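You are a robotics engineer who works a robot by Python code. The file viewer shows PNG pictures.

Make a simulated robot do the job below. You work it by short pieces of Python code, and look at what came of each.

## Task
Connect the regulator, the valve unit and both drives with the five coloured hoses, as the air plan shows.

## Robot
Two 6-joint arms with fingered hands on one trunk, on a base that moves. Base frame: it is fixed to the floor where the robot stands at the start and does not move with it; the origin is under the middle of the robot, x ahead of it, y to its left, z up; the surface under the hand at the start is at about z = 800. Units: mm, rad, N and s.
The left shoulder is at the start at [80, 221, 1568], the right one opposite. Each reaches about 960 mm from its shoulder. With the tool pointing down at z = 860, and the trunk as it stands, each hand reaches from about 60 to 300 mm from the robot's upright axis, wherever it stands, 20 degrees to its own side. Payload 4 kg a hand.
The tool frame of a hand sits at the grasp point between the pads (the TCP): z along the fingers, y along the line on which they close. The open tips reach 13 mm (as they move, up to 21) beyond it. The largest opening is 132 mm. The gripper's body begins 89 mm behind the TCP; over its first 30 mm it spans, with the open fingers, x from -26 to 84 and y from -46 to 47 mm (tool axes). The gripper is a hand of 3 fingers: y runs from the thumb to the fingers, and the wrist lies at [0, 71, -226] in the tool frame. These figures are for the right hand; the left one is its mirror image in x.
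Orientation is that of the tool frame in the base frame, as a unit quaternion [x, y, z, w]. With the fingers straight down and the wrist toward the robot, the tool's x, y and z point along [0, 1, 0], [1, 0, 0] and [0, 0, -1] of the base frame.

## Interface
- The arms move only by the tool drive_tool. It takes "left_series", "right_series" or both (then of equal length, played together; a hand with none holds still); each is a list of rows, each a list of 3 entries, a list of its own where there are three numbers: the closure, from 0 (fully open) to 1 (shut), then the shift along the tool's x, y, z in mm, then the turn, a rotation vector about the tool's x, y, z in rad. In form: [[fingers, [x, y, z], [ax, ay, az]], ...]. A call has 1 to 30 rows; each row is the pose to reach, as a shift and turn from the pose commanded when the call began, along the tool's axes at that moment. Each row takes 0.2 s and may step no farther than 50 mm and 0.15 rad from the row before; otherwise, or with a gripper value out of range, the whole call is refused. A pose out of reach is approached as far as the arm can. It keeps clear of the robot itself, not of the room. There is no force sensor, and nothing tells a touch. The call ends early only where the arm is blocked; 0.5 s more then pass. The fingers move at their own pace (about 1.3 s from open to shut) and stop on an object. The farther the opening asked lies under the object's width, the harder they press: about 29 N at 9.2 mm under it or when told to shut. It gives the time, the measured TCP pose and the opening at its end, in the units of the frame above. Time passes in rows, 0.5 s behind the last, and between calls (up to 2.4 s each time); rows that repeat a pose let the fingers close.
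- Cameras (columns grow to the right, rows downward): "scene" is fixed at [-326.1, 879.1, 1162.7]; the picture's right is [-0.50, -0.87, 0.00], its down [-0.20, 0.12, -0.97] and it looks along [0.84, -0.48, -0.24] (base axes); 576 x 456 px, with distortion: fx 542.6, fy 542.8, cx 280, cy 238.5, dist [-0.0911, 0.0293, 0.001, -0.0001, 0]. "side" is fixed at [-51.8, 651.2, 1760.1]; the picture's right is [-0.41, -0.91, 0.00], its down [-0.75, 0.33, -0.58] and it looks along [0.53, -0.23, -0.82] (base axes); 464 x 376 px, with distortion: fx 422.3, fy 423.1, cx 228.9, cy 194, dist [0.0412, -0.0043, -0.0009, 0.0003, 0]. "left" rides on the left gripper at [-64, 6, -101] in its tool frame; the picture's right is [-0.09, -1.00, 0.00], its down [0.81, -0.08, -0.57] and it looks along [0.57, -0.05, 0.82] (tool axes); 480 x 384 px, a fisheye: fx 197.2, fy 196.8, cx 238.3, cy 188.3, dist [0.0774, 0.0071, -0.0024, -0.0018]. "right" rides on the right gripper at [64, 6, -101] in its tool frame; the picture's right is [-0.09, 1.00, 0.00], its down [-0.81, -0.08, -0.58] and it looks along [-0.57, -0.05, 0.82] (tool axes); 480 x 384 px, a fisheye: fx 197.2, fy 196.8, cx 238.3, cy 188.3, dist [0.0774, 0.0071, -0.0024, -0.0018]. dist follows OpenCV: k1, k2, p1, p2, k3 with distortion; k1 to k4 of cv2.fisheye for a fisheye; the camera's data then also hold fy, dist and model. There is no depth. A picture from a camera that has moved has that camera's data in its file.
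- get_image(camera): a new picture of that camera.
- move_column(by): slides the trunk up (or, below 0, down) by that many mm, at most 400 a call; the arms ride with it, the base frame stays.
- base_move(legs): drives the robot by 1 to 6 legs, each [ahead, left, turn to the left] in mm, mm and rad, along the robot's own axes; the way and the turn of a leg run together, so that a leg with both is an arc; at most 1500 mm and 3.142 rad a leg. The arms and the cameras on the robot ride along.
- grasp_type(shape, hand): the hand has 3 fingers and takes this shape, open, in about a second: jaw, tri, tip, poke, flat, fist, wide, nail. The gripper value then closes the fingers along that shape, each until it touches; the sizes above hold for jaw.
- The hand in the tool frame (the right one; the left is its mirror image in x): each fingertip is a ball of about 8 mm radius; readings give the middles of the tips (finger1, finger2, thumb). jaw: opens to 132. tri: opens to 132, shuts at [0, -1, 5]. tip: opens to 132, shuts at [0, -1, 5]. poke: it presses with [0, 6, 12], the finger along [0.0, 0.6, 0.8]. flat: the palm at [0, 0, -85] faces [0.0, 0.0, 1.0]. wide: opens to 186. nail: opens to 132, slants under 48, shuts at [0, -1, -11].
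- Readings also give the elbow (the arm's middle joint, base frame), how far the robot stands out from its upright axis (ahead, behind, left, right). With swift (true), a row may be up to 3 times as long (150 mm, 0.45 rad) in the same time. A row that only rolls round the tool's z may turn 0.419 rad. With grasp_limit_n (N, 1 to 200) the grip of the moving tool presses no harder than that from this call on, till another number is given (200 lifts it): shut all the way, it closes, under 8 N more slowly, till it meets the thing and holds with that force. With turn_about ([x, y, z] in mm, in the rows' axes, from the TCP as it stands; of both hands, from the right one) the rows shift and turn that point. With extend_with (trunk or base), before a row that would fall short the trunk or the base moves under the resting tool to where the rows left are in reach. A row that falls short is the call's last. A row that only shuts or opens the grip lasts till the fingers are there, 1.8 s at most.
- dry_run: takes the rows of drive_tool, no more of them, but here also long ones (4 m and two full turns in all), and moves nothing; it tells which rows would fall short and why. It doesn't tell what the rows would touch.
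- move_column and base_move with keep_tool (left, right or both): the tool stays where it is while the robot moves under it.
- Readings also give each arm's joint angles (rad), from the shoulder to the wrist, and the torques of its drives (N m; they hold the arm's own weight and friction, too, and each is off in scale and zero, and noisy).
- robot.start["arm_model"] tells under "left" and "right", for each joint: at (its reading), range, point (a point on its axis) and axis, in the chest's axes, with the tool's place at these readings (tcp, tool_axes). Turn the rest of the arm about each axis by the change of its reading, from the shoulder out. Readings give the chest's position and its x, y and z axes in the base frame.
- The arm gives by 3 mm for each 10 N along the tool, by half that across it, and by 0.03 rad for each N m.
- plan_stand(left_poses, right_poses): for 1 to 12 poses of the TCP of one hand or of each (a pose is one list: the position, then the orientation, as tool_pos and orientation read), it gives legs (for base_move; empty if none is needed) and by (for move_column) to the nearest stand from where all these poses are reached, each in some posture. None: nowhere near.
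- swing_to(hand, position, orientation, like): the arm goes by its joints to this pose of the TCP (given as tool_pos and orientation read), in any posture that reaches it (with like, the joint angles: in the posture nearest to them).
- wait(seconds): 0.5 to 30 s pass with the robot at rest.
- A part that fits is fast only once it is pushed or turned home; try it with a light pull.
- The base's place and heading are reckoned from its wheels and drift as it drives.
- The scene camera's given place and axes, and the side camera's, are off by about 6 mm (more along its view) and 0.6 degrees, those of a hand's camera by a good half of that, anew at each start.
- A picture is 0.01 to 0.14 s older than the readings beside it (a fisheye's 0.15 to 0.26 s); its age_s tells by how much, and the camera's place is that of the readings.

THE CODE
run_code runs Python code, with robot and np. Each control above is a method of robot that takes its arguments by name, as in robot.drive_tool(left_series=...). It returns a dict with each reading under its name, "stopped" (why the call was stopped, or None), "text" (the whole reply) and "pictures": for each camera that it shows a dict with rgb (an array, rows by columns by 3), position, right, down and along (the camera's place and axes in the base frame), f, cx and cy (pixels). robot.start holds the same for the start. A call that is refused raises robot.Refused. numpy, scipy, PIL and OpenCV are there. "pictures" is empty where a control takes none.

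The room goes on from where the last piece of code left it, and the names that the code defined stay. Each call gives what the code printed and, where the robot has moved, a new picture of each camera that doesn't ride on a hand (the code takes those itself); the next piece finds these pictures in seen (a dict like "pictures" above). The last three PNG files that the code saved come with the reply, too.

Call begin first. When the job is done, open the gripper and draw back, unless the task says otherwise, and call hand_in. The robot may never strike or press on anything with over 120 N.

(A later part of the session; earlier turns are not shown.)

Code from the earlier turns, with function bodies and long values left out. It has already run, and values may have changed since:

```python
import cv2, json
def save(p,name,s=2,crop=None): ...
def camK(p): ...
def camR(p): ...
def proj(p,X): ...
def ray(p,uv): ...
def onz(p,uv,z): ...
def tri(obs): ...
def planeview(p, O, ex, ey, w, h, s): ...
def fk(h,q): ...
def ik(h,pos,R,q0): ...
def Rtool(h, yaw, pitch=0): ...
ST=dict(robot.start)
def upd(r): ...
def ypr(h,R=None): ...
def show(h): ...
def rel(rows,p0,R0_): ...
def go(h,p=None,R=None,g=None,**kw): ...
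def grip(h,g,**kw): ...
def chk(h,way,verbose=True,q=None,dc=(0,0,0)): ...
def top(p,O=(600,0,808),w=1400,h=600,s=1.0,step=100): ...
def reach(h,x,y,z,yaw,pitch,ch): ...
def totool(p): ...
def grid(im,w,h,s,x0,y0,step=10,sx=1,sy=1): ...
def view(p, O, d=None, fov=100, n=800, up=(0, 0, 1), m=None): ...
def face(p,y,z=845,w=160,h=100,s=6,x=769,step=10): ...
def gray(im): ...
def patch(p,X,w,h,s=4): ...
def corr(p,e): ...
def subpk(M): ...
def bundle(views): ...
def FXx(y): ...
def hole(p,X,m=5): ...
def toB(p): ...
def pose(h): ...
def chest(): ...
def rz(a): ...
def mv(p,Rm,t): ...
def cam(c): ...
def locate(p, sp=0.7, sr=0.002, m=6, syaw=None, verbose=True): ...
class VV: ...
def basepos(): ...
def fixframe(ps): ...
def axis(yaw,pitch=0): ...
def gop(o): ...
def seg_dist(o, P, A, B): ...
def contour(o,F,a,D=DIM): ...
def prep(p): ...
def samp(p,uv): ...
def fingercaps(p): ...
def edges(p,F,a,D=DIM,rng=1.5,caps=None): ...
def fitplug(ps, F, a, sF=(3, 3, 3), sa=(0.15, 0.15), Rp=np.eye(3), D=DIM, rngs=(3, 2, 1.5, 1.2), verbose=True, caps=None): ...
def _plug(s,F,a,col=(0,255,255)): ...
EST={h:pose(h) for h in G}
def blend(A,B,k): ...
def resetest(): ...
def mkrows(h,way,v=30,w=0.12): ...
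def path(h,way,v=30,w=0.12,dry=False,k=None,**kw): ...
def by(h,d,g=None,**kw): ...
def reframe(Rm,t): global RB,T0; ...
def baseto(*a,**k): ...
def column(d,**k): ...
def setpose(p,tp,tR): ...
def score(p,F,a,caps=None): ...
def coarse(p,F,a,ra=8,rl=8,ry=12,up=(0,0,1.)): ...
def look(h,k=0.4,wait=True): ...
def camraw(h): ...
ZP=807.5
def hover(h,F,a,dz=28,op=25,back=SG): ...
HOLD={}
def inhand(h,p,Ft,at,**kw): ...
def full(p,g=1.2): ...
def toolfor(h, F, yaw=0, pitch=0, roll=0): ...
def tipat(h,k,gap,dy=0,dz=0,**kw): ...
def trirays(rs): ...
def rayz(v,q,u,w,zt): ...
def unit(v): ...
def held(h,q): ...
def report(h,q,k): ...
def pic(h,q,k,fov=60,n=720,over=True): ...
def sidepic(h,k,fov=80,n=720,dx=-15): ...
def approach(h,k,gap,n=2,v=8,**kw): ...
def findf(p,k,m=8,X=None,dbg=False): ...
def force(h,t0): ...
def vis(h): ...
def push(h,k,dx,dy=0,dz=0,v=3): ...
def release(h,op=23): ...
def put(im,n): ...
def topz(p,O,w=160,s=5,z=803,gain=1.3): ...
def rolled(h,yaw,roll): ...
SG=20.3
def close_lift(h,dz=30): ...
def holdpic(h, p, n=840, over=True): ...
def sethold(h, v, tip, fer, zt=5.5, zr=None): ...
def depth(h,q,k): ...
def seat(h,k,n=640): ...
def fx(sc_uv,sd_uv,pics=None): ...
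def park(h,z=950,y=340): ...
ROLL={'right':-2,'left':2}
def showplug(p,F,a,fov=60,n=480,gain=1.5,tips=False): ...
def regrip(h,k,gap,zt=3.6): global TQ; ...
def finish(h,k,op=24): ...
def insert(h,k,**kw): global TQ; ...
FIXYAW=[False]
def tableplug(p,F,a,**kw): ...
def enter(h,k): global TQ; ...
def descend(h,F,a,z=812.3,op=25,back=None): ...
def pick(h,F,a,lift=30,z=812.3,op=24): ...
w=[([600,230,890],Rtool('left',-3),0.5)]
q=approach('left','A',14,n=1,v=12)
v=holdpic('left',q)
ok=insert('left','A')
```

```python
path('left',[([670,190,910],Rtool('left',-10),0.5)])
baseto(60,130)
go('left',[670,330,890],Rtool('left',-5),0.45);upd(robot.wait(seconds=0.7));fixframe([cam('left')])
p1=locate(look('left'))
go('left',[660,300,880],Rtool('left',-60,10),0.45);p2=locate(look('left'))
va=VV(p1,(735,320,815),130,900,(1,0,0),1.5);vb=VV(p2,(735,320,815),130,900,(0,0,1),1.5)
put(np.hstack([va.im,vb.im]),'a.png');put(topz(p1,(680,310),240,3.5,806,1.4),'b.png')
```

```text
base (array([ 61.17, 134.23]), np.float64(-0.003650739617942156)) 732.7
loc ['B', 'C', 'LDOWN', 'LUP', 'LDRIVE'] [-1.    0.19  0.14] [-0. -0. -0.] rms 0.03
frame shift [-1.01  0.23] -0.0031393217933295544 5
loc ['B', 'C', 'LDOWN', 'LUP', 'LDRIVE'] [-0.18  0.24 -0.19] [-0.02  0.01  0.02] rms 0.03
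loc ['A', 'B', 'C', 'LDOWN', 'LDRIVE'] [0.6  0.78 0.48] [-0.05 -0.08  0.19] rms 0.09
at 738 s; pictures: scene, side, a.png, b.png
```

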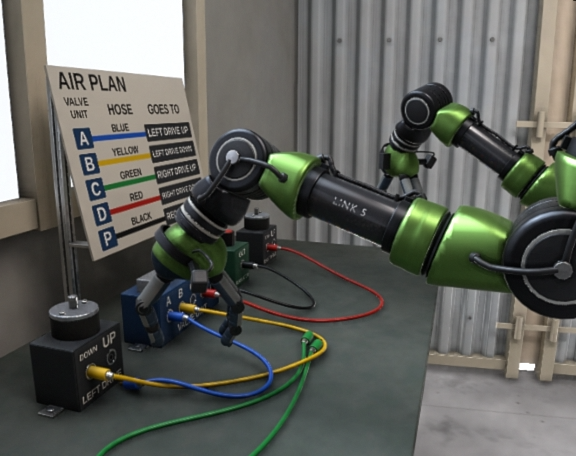

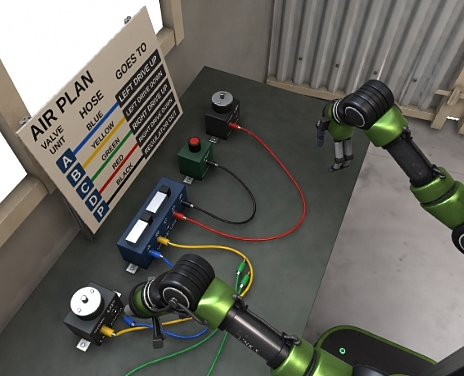

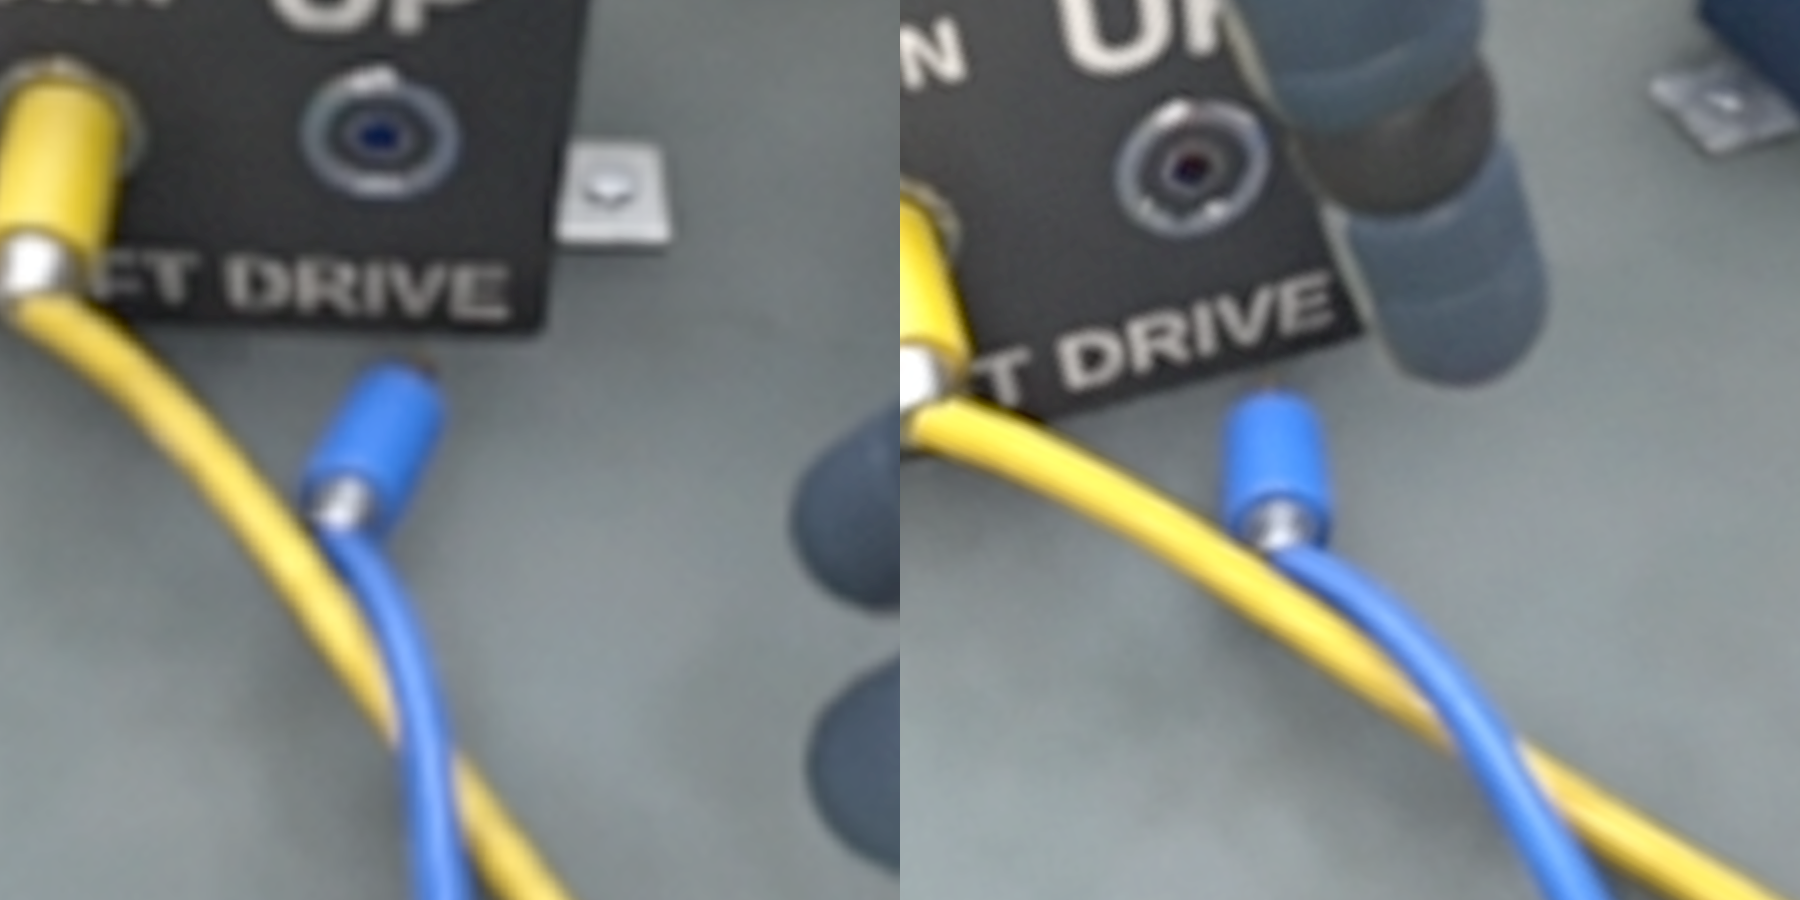

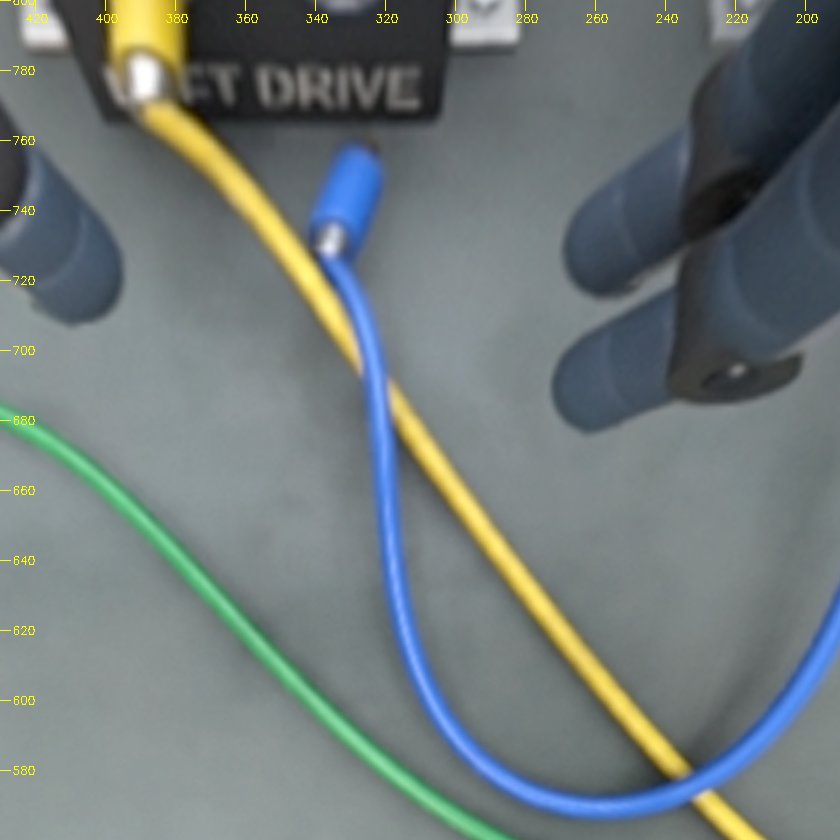

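```python
path('left',[([600,260,900],Rtool('left',-40),0.3)])
baseto(60,-20)
w=[([580,110,870],Rtool('left',-15),0.2)]
if chk('left',w)[0]<2: path('left',w)
upd(robot.wait(seconds=0.7));fixframe([cam('left')])
p=look('left');put(topz(p,(570,120),180,5,806,1.4),'a.png')
```

```text
base (array([ 58.87, -22.48]), np.float64(0.0012944688804845672)) 741.2
left worst 0.0 margin 0.16 q [-0.35  0.2   0.    1.66 -0.73 -1.85 -1.7 ]
loc ['A', 'B', 'C', 'D', 'P'] [0.8  1.34 0.76] [ 0.   -0.09  0.04] rms 0.02
frame shift [0.84 1.21] 0.02615745990056143 5
at 744 s; pictures: scene, side, a.png
```

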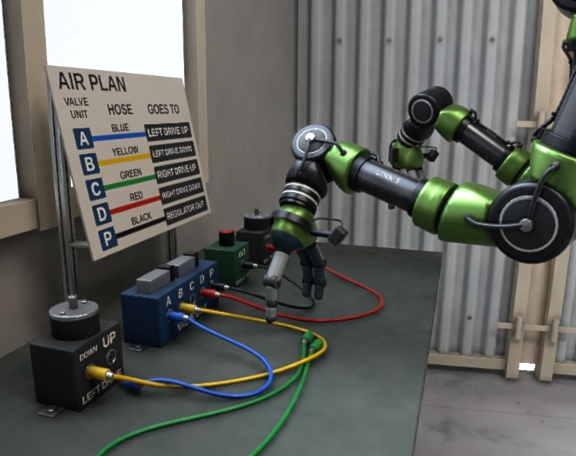

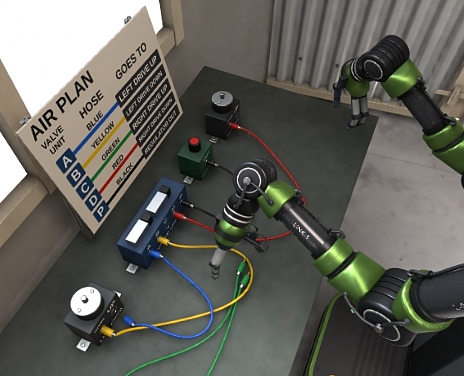

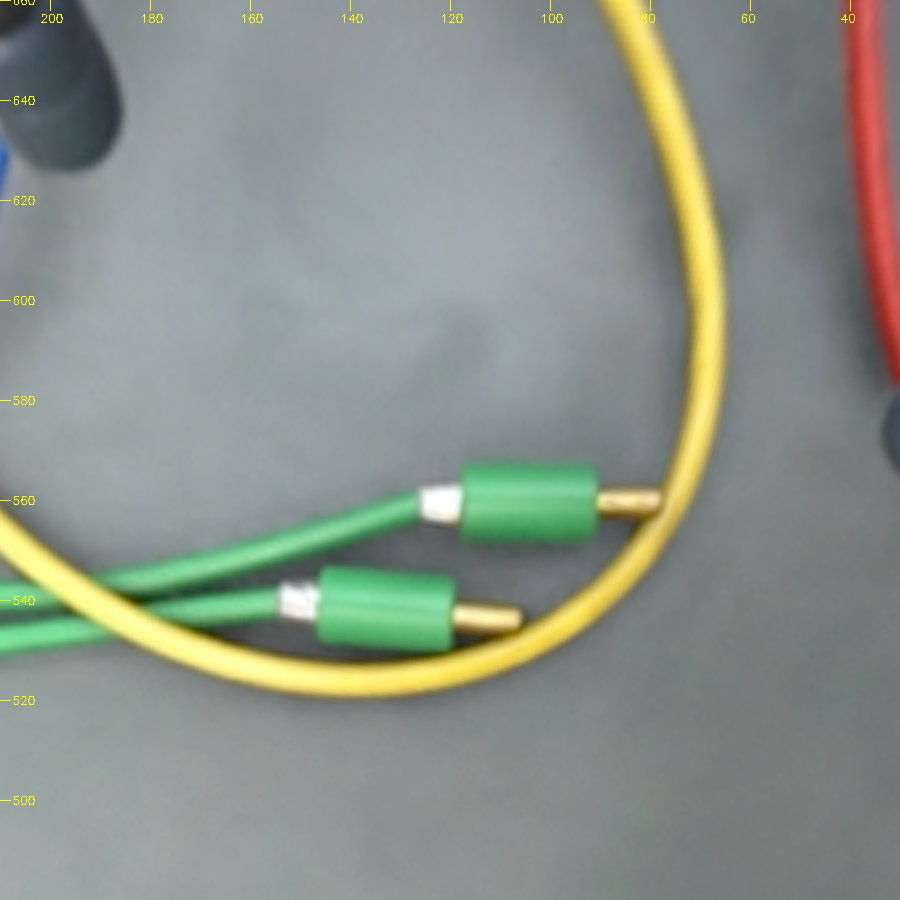

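```python
p=look('left');show('left');show('right')
put(full(p),'a.png');put(top(p,(600,200,806),700,460,2,50),'b.png')
put(np.hstack([cv2.resize(cam('scene')['rgb'],(948,750)),cv2.resize(cam('side')['rgb'],(926,750))]),'c.png')
```

```text
left t 744.3 pos [579.34 110.87 869.3 ] ypr [-14.83  -0.05  -0.22] open 107.6 q [-0.36  0.19  0.    1.67 -0.72 -1.85 -1.68]
right t 744.3 pos [ 460.68 -362.18  949.6 ] ypr [45.1 -0.   0. ] open 65.8 q [ 0.26 -0.19  0.    2.33 -0.33 -1.51 -2.7 ]
at 744 s; pictures: scene, side, a.png, b.png, c.png
```

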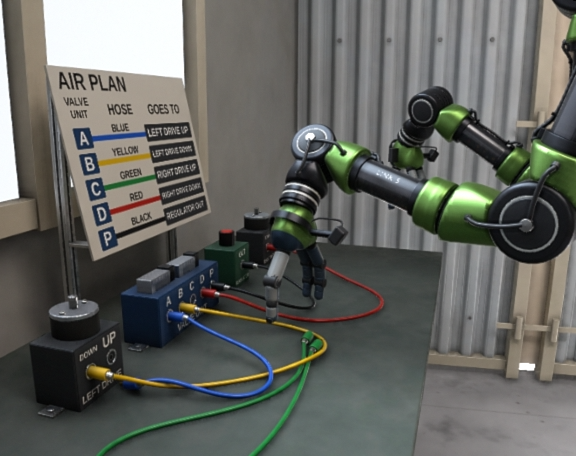

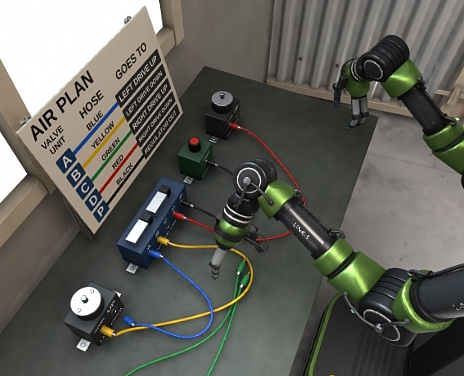

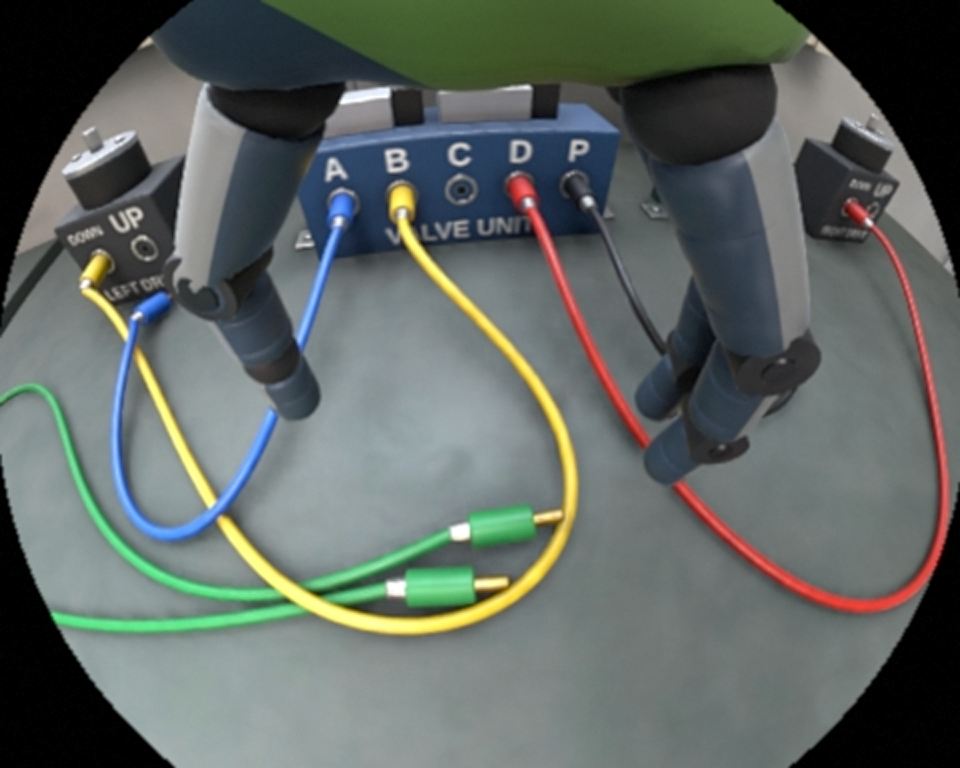

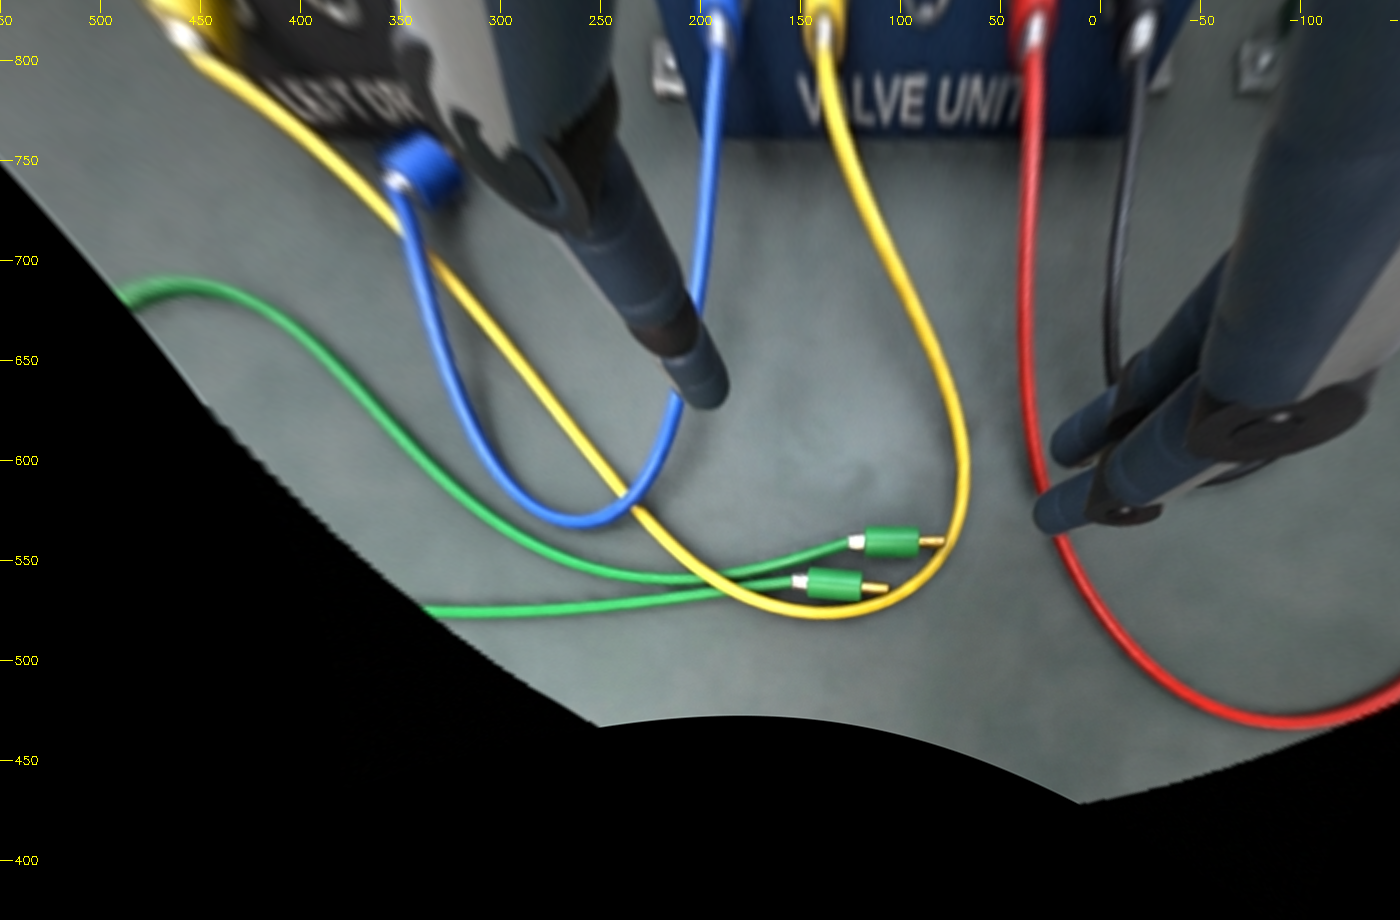

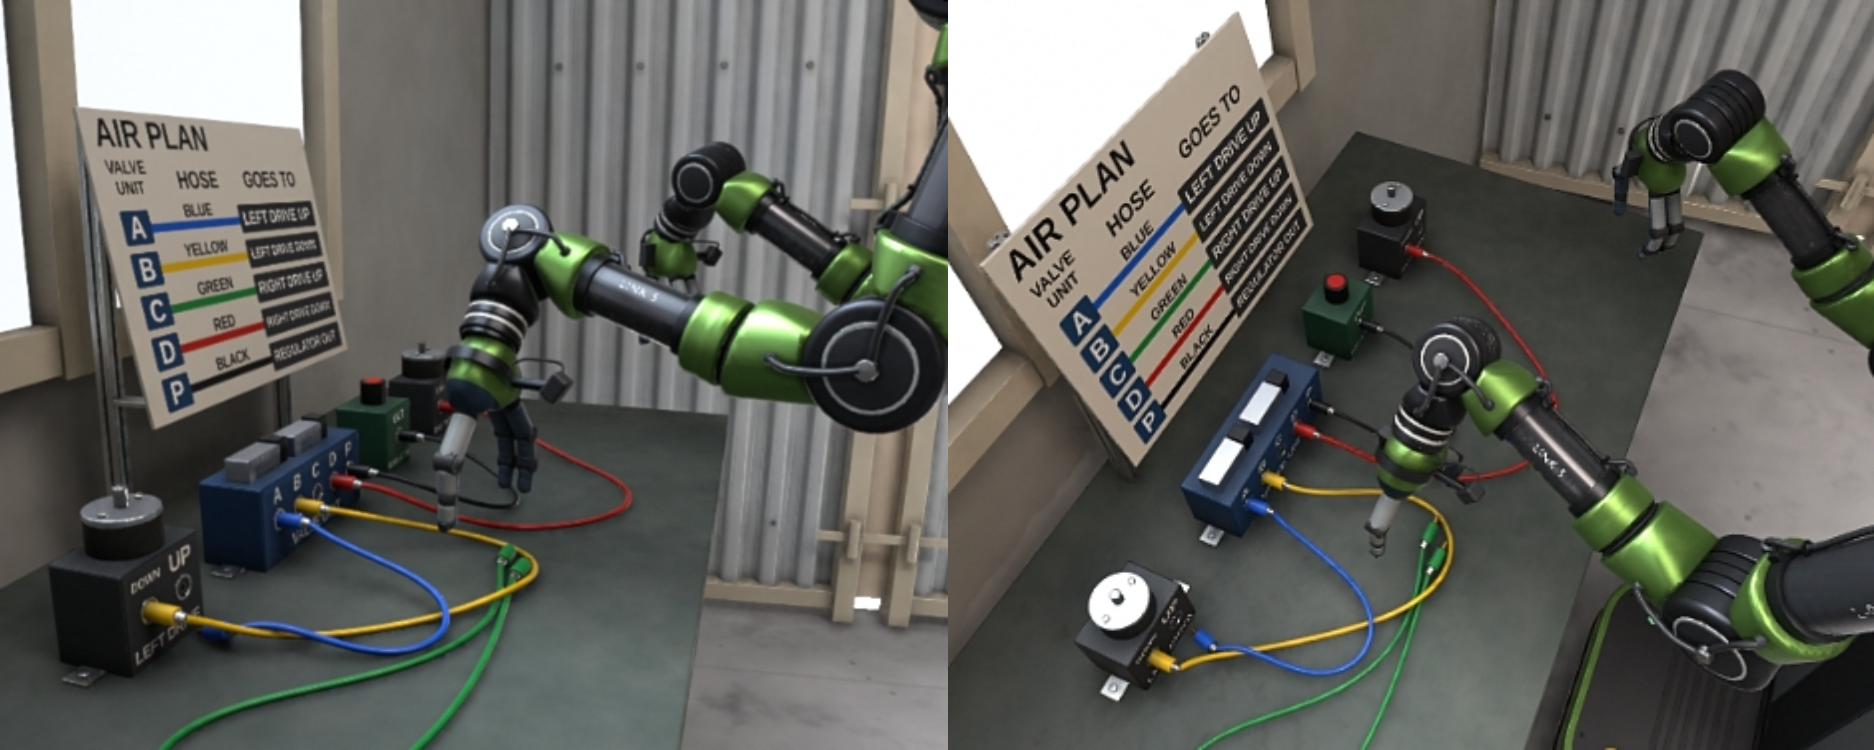

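```python
h='left'
p=look(h);tl=(p['tips']);print(tl)
tp,tR=pose(h)
tt=np.array(ST['left_fingertips']);print('tips tool?',tt)
R=rolled(h,0,-14);print(R)
```

```text
[[-11.4  60.1   6.5]
 [ 11.8  60.1   5.9]
 [  0.1 -62.9   4.2]]
tips tool? [[-11.4  60.1   6.5]
 [ 11.8  60.1   5.9]
 [  0.1 -62.9   4.2]]
[[ 1.    0.    0.  ]
 [ 0.   -0.97 -0.24]
 [ 0.    0.24 -0.97]]
at 745 s; pictures: scene, side
```

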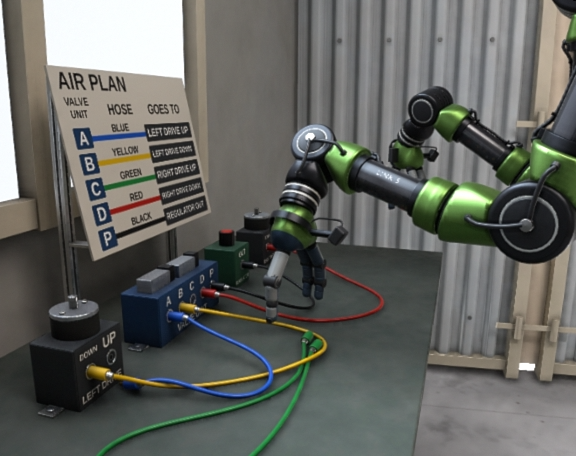

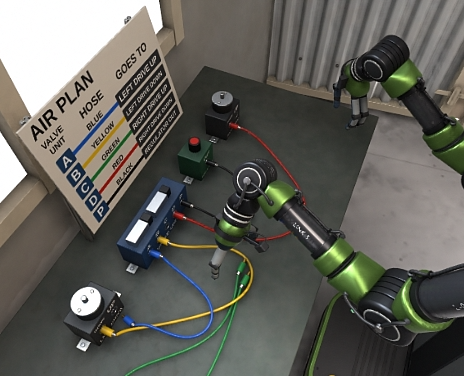

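```python
h='left'
R=rolled(h,0,-14);TH=np.array([0.1,-62.9,4.2])
def th(x,y,z,R_=None): 
    R_=R if R_ is None else R_
    return np.array([x,y,z],float)-R_@TH
w=[(th(543,99,845),R,None),(th(543,99,828),None,None)]
e,m,q=chk(h,w+[(th(543,99,813),None,None),(th(600,110,813),None,None)])
if e<2:
    path(h,w,v=15);p=look(h);show(h)
    T=p['tp']+p['tR']@p['tips'][2];print('thumb',T)
    put(full(p),'a.png');put(topz(p,(560,110),160,5,807),'b.png')
```

```text
left worst 4.4 margin 0.0 q [-0.34  0.29  0.    1.45 -0.45 -1.88 -1.34]
at 745 s; pictures: none, as the robot has not moved
```

```python
for yw in (-12,-20,-30,-40):
    R=rolled(h,yw,-14)
    w=[(th(543,99,845),R,None),(th(543,99,828),None,None)]
    e,m,q=chk(h,w+[(th(543,99,813),None,None),(th(600,110,813),None,None)])
    if e<2 and m>0.03: break
print(yw)
if e<2:
    path(h,w,v=15);p=look(h);show(h)
    T=p['tp']+p['tR']@p['tips'][2];print('thumb',T)
    put(full(p),'a.png');put(topz(p,(560,110),160,5,807),'b.png')
```

```text
left worst 0.0 margin 0.05 q [-0.34  0.25  0.    1.51 -0.46 -1.8  -1.54]
-12
left t 747.3 pos [530.7   39.66 847.4 ] ypr [-12.12   0.09 -13.88] open 107.6 q [-0.42  0.12  0.    1.72 -0.47 -1.9  -1.5 ]
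thumb [543.43  99.02 828.37]
at 747 s; pictures: scene, side, a.png, b.png
```

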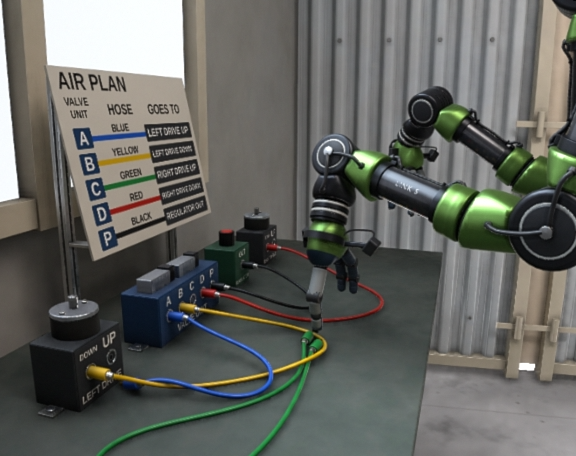

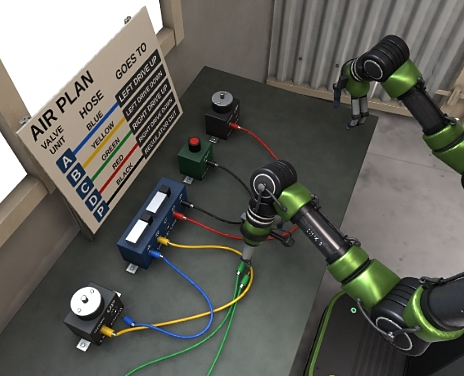

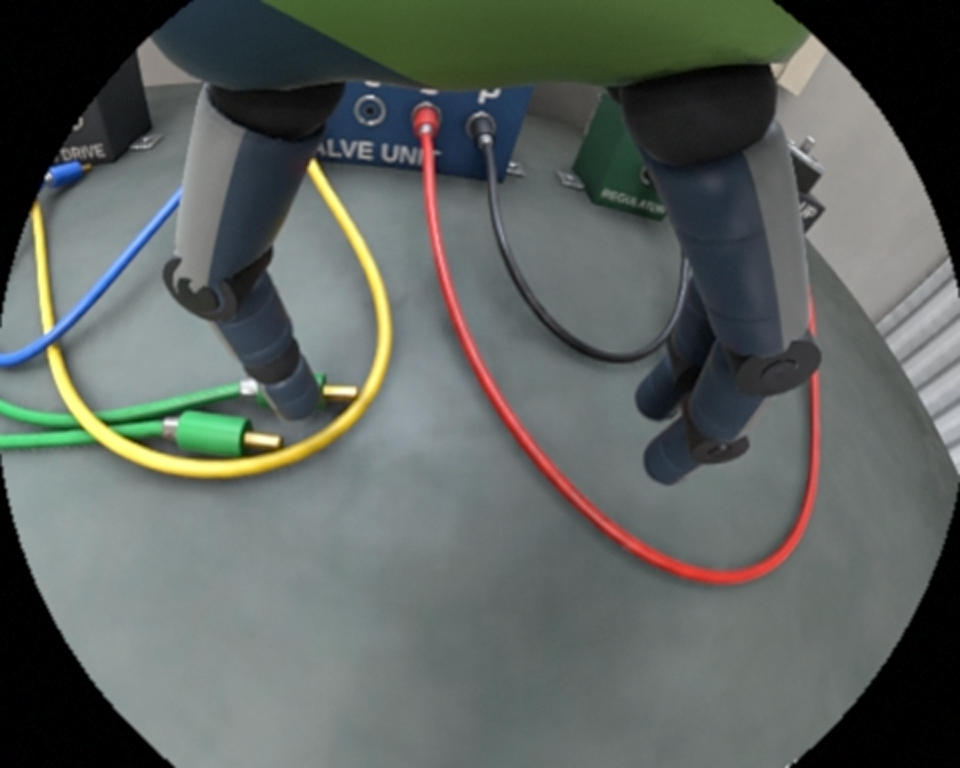

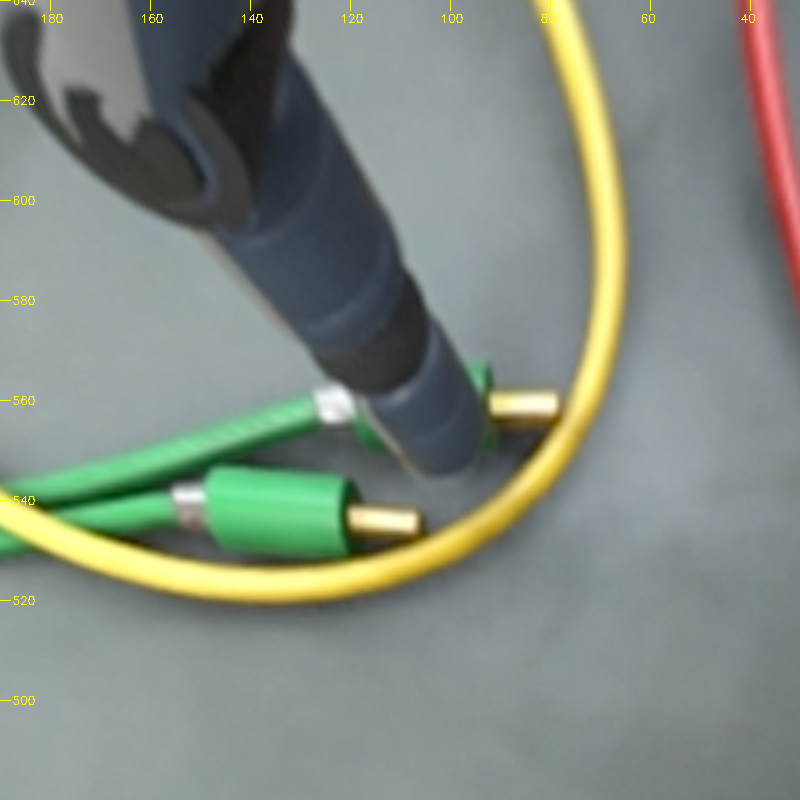

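```python
path(h,[(th(543,99.5,813),None,None)],v=5,k=0)
path(h,[(th(556,101,811.5),None,None),(th(580,104,811),None,None)],v=6,k=0)
p=look(h);i1=topz(p,(580,110),160,5,807)
path(h,[(th(602,110,811),None,None)],v=6,k=0)
p=look(h);i2=topz(p,(580,110),160,5,807)
put(np.hstack([i1,i2]),'a.png');put(full(p),'b.png');print(p['tp']+p['tR']@p['tips'][2])
```

```text
[602.29 110.05 811.36]
at 753 s; pictures: scene, side, a.png, b.png
```

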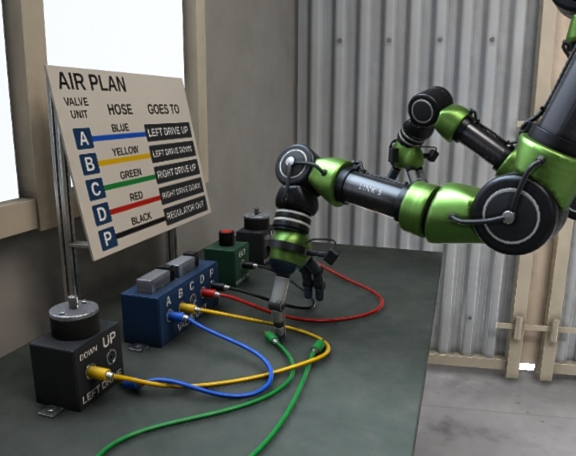

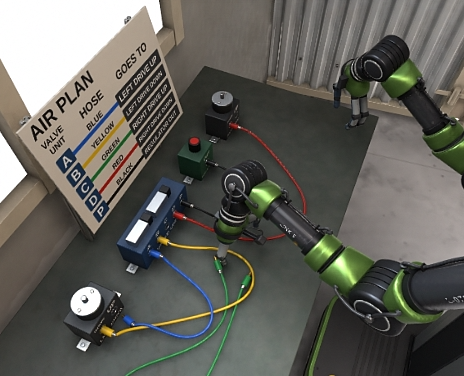

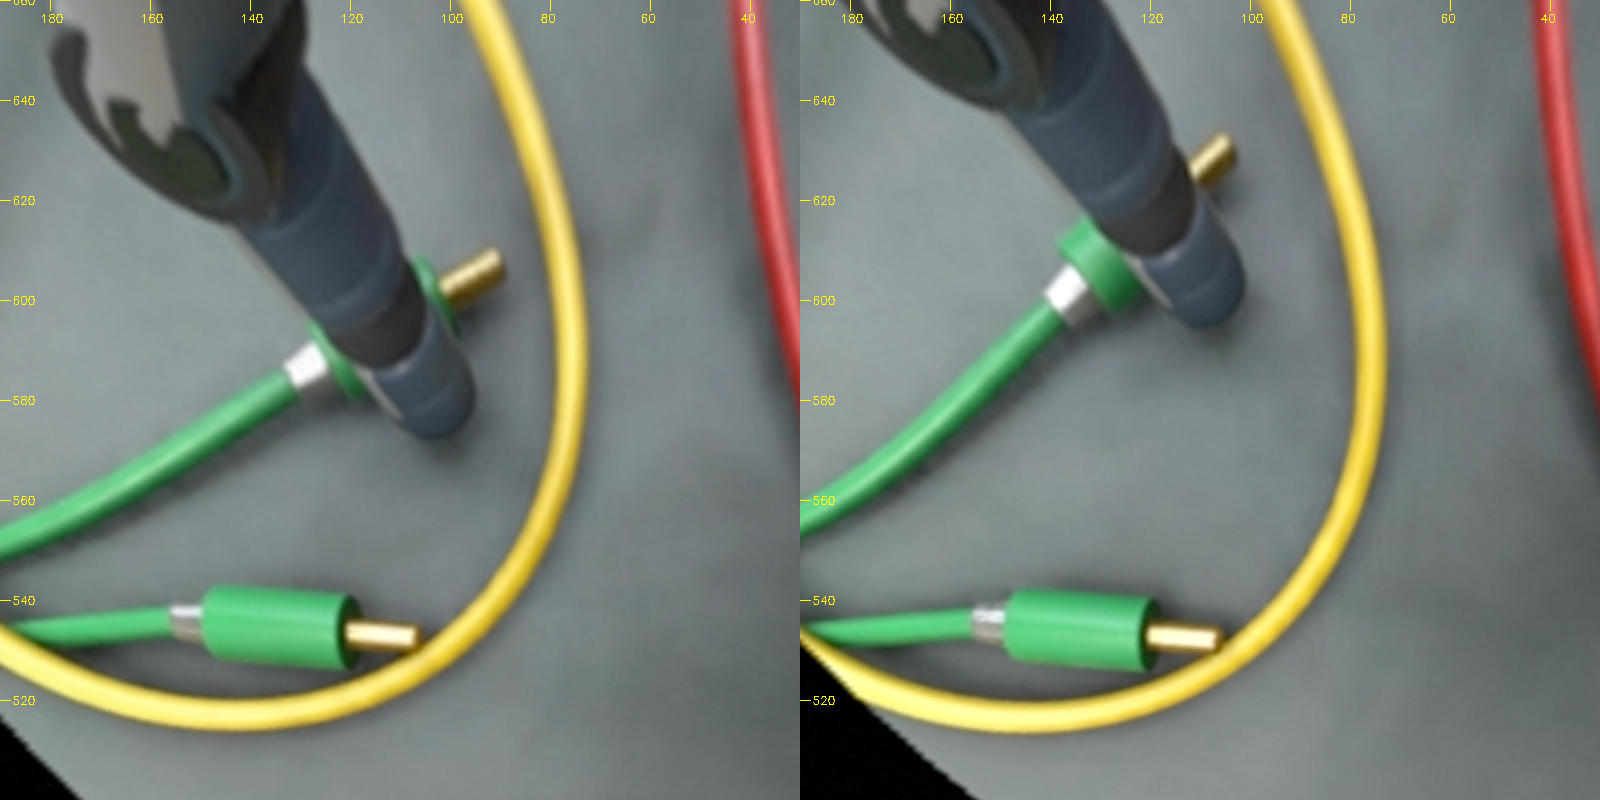

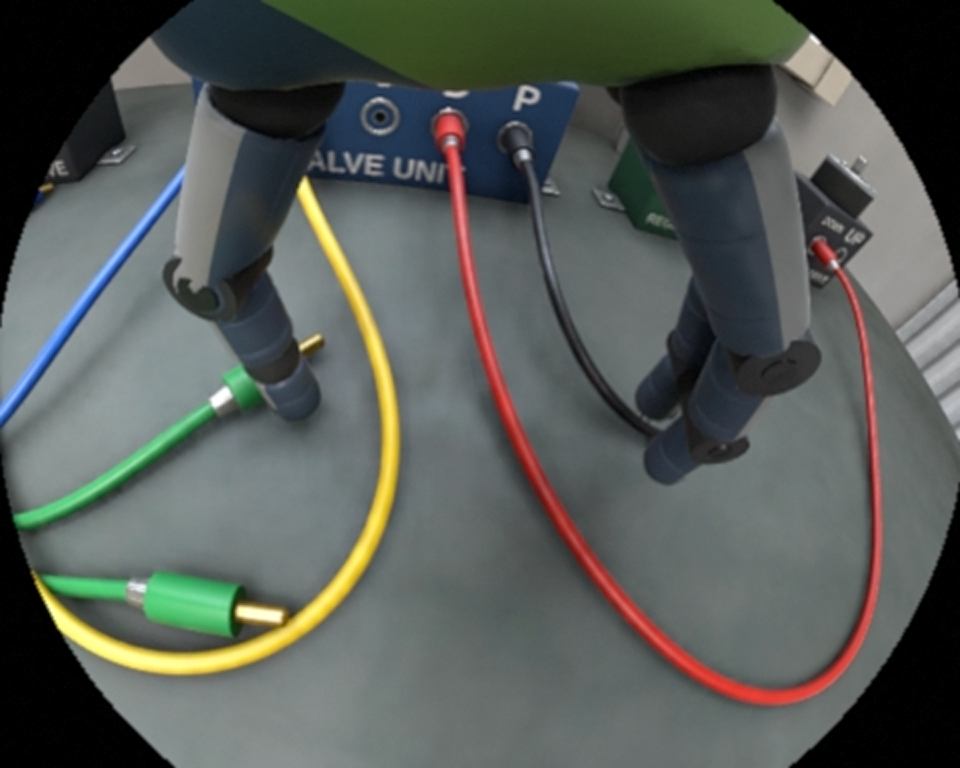

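```python
path(h,[(th(594,102,812),None,None),(th(590,100,845),None,None)],v=10,k=0)
w=[([600,125,860],Rtool(h,-40),gop(60))]
e,m,q=chk(h,w)
if e<2: path(h,w,v=20)
p=look(h);put(topz(p,(590,130),200,4,807),'a.png');put(full(p),'b.png');show(h)
```

```text
left worst 0.0 margin 0.21 q [-0.3   0.15  0.    1.69 -0.63 -1.54 -2.05]
left t 756.7 pos [599.6  125.45 860.1 ] ypr [-39.66   0.12   0.11] open 59.9 q [-0.3   0.14  0.    1.7  -0.64 -1.53 -2.04]
at 757 s; pictures: scene, side, a.png, b.png
```

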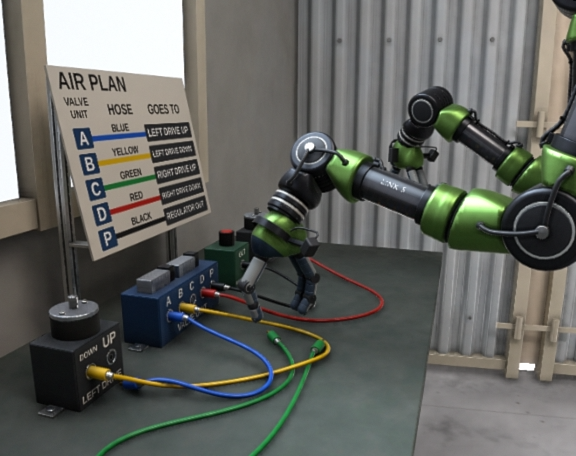

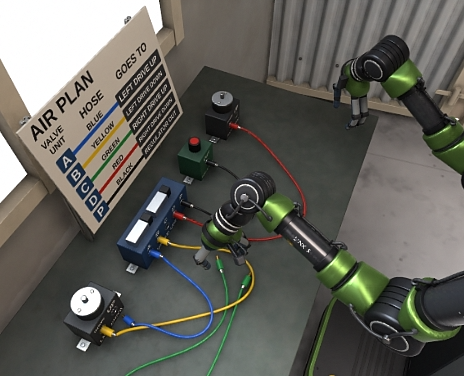

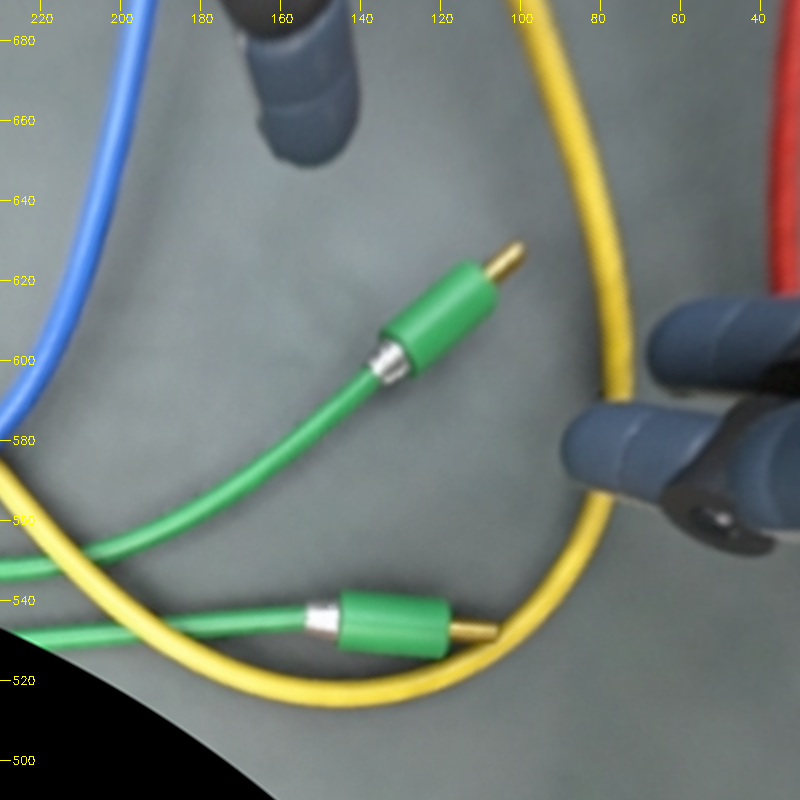

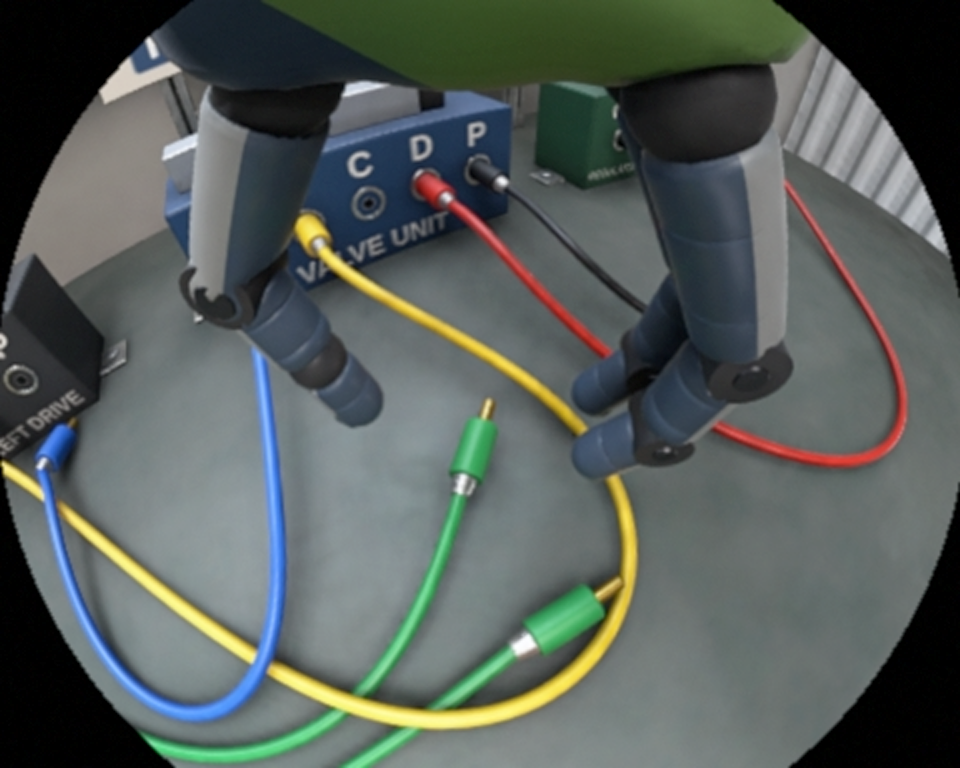

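```python
F=np.array([619,109,ZP]);a=axis(-48)
w=[(F-SG*a+[0,0,5],Rtool(h,-48),None),(F-SG*a+[0,0,45],None,None),([700,93.5,851],Rtool(h,0),None),([752,93.5,851],None,None)]
for dy in (0,-40,-80,-120):
    print(dy,end=' ');chk(h,w,dc=(0,dy,0))
print(ROLL,FIXYAW)
```

```text
0 left worst 0.0 margin 0.23 q [-0.28  0.86  0.    0.53 -0.67 -1.6  -1.24]
-40 left worst 0.0 margin 0.25 q [-0.22  0.79  0.    0.66 -0.68 -1.61 -1.33]
-80 left worst 0.0 margin 0.28 q [-0.15  0.75  0.    0.73 -0.69 -1.6  -1.4 ]
-120 left worst 0.0 margin 0.31 q [-0.09  0.72  0.    0.78 -0.69 -1.58 -1.46]
{'right': -2, 'left': 2} [False]
at 757 s; pictures: none, as the robot has not moved
```

```python
go(h,EST[h][0]+[0,0,25])
baseto(60,-100)
w=[([610,110,880],Rtool(h,-10),gop(60))]
e,m,q=chk(h,w)
if e<2: path(h,w)
upd(robot.wait(seconds=0.7));r=fixframe([cam(h)]);print(basepos())
FIXYAW[0]=False
p,F,a=hover(h,F,a,dz=30,op=24);print(F,np.degrees(np.arctan2(a[1],a[0])))
put(showplug(p,F,a,80,840,tips=True),'a.png')
```

```text
base (array([  60.41, -100.98]), np.float64(-0.0012489973202921556)) 759.3
left worst 0.0 margin 0.21 q [-0.16  0.24  0.    1.64 -0.72 -1.8  -1.78]
loc ['A', 'B', 'C', 'D', 'P'] [-0.59  0.24  0.1 ] [ 0.02 -0.01 -0.02] rms 0.02
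frame shift [-0.64  0.32] -0.011987513209996106 5
(array([  59.75, -100.38]), np.float64(-0.0014582188949329167))
left worst 0.0 margin 0.33 q [-0.1   0.1   0.    1.7  -0.51 -1.32 -2.3 ]
plug F [617.42 110.52 807.46] yaw -48.8 pitch -0.1 n 45 med 0.18
[617.42 110.52 807.46] -48.81038194066216
at 764 s; pictures: scene, side, a.png
```

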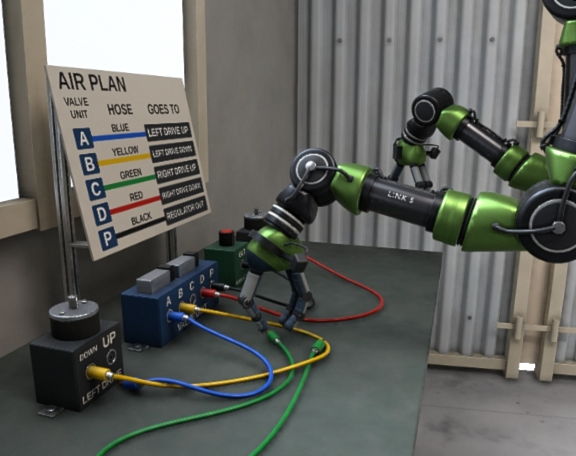

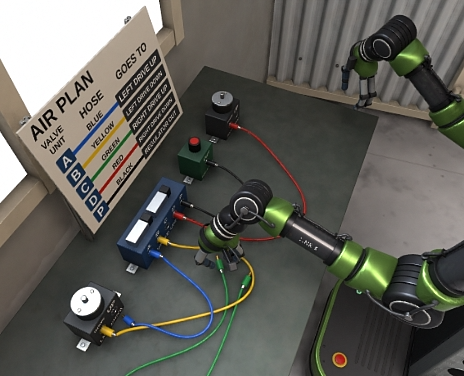

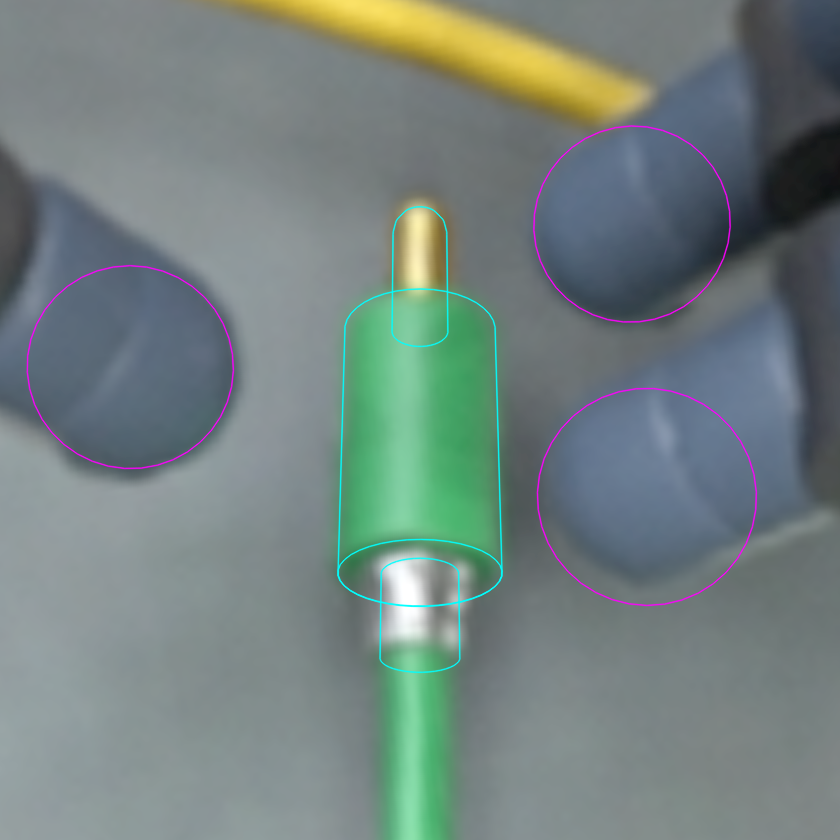

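```python
v=pick(h,F,a,lift=30)
```

```text
left worst 0.0 margin 0.69 q [-0.09  0.09  0.    1.69 -0.51 -1.3  -2.31]
plug F [617.83 110.33 807.46] yaw -49.3 pitch -0.2 n 49 med 0.17
plug F [617.73 111.15 807.41] yaw -48.9 pitch -0.2 n 50 med 0.19
left t 767.3 pos [604.24 125.03 815.3 ] ypr [-49.08   0.19   1.97] open 24.1 q [-0.11  0.06  0.    1.65 -0.55 -1.22 -2.26]
in tool [19.52 -0.21  6.91] [ 1. -0.  0.] tips [[-11.6, 19.2, 5.0], [11.7, 18.9, 4.4], [0.1, -20.4, 4.1]]
open 11.5 tips [[-11.9, 12.0, 5.0], [12.0, 14.2, 4.4], [-0.6, -10.5, 2.3]]
at 771 s; pictures: scene, side, a.png
```

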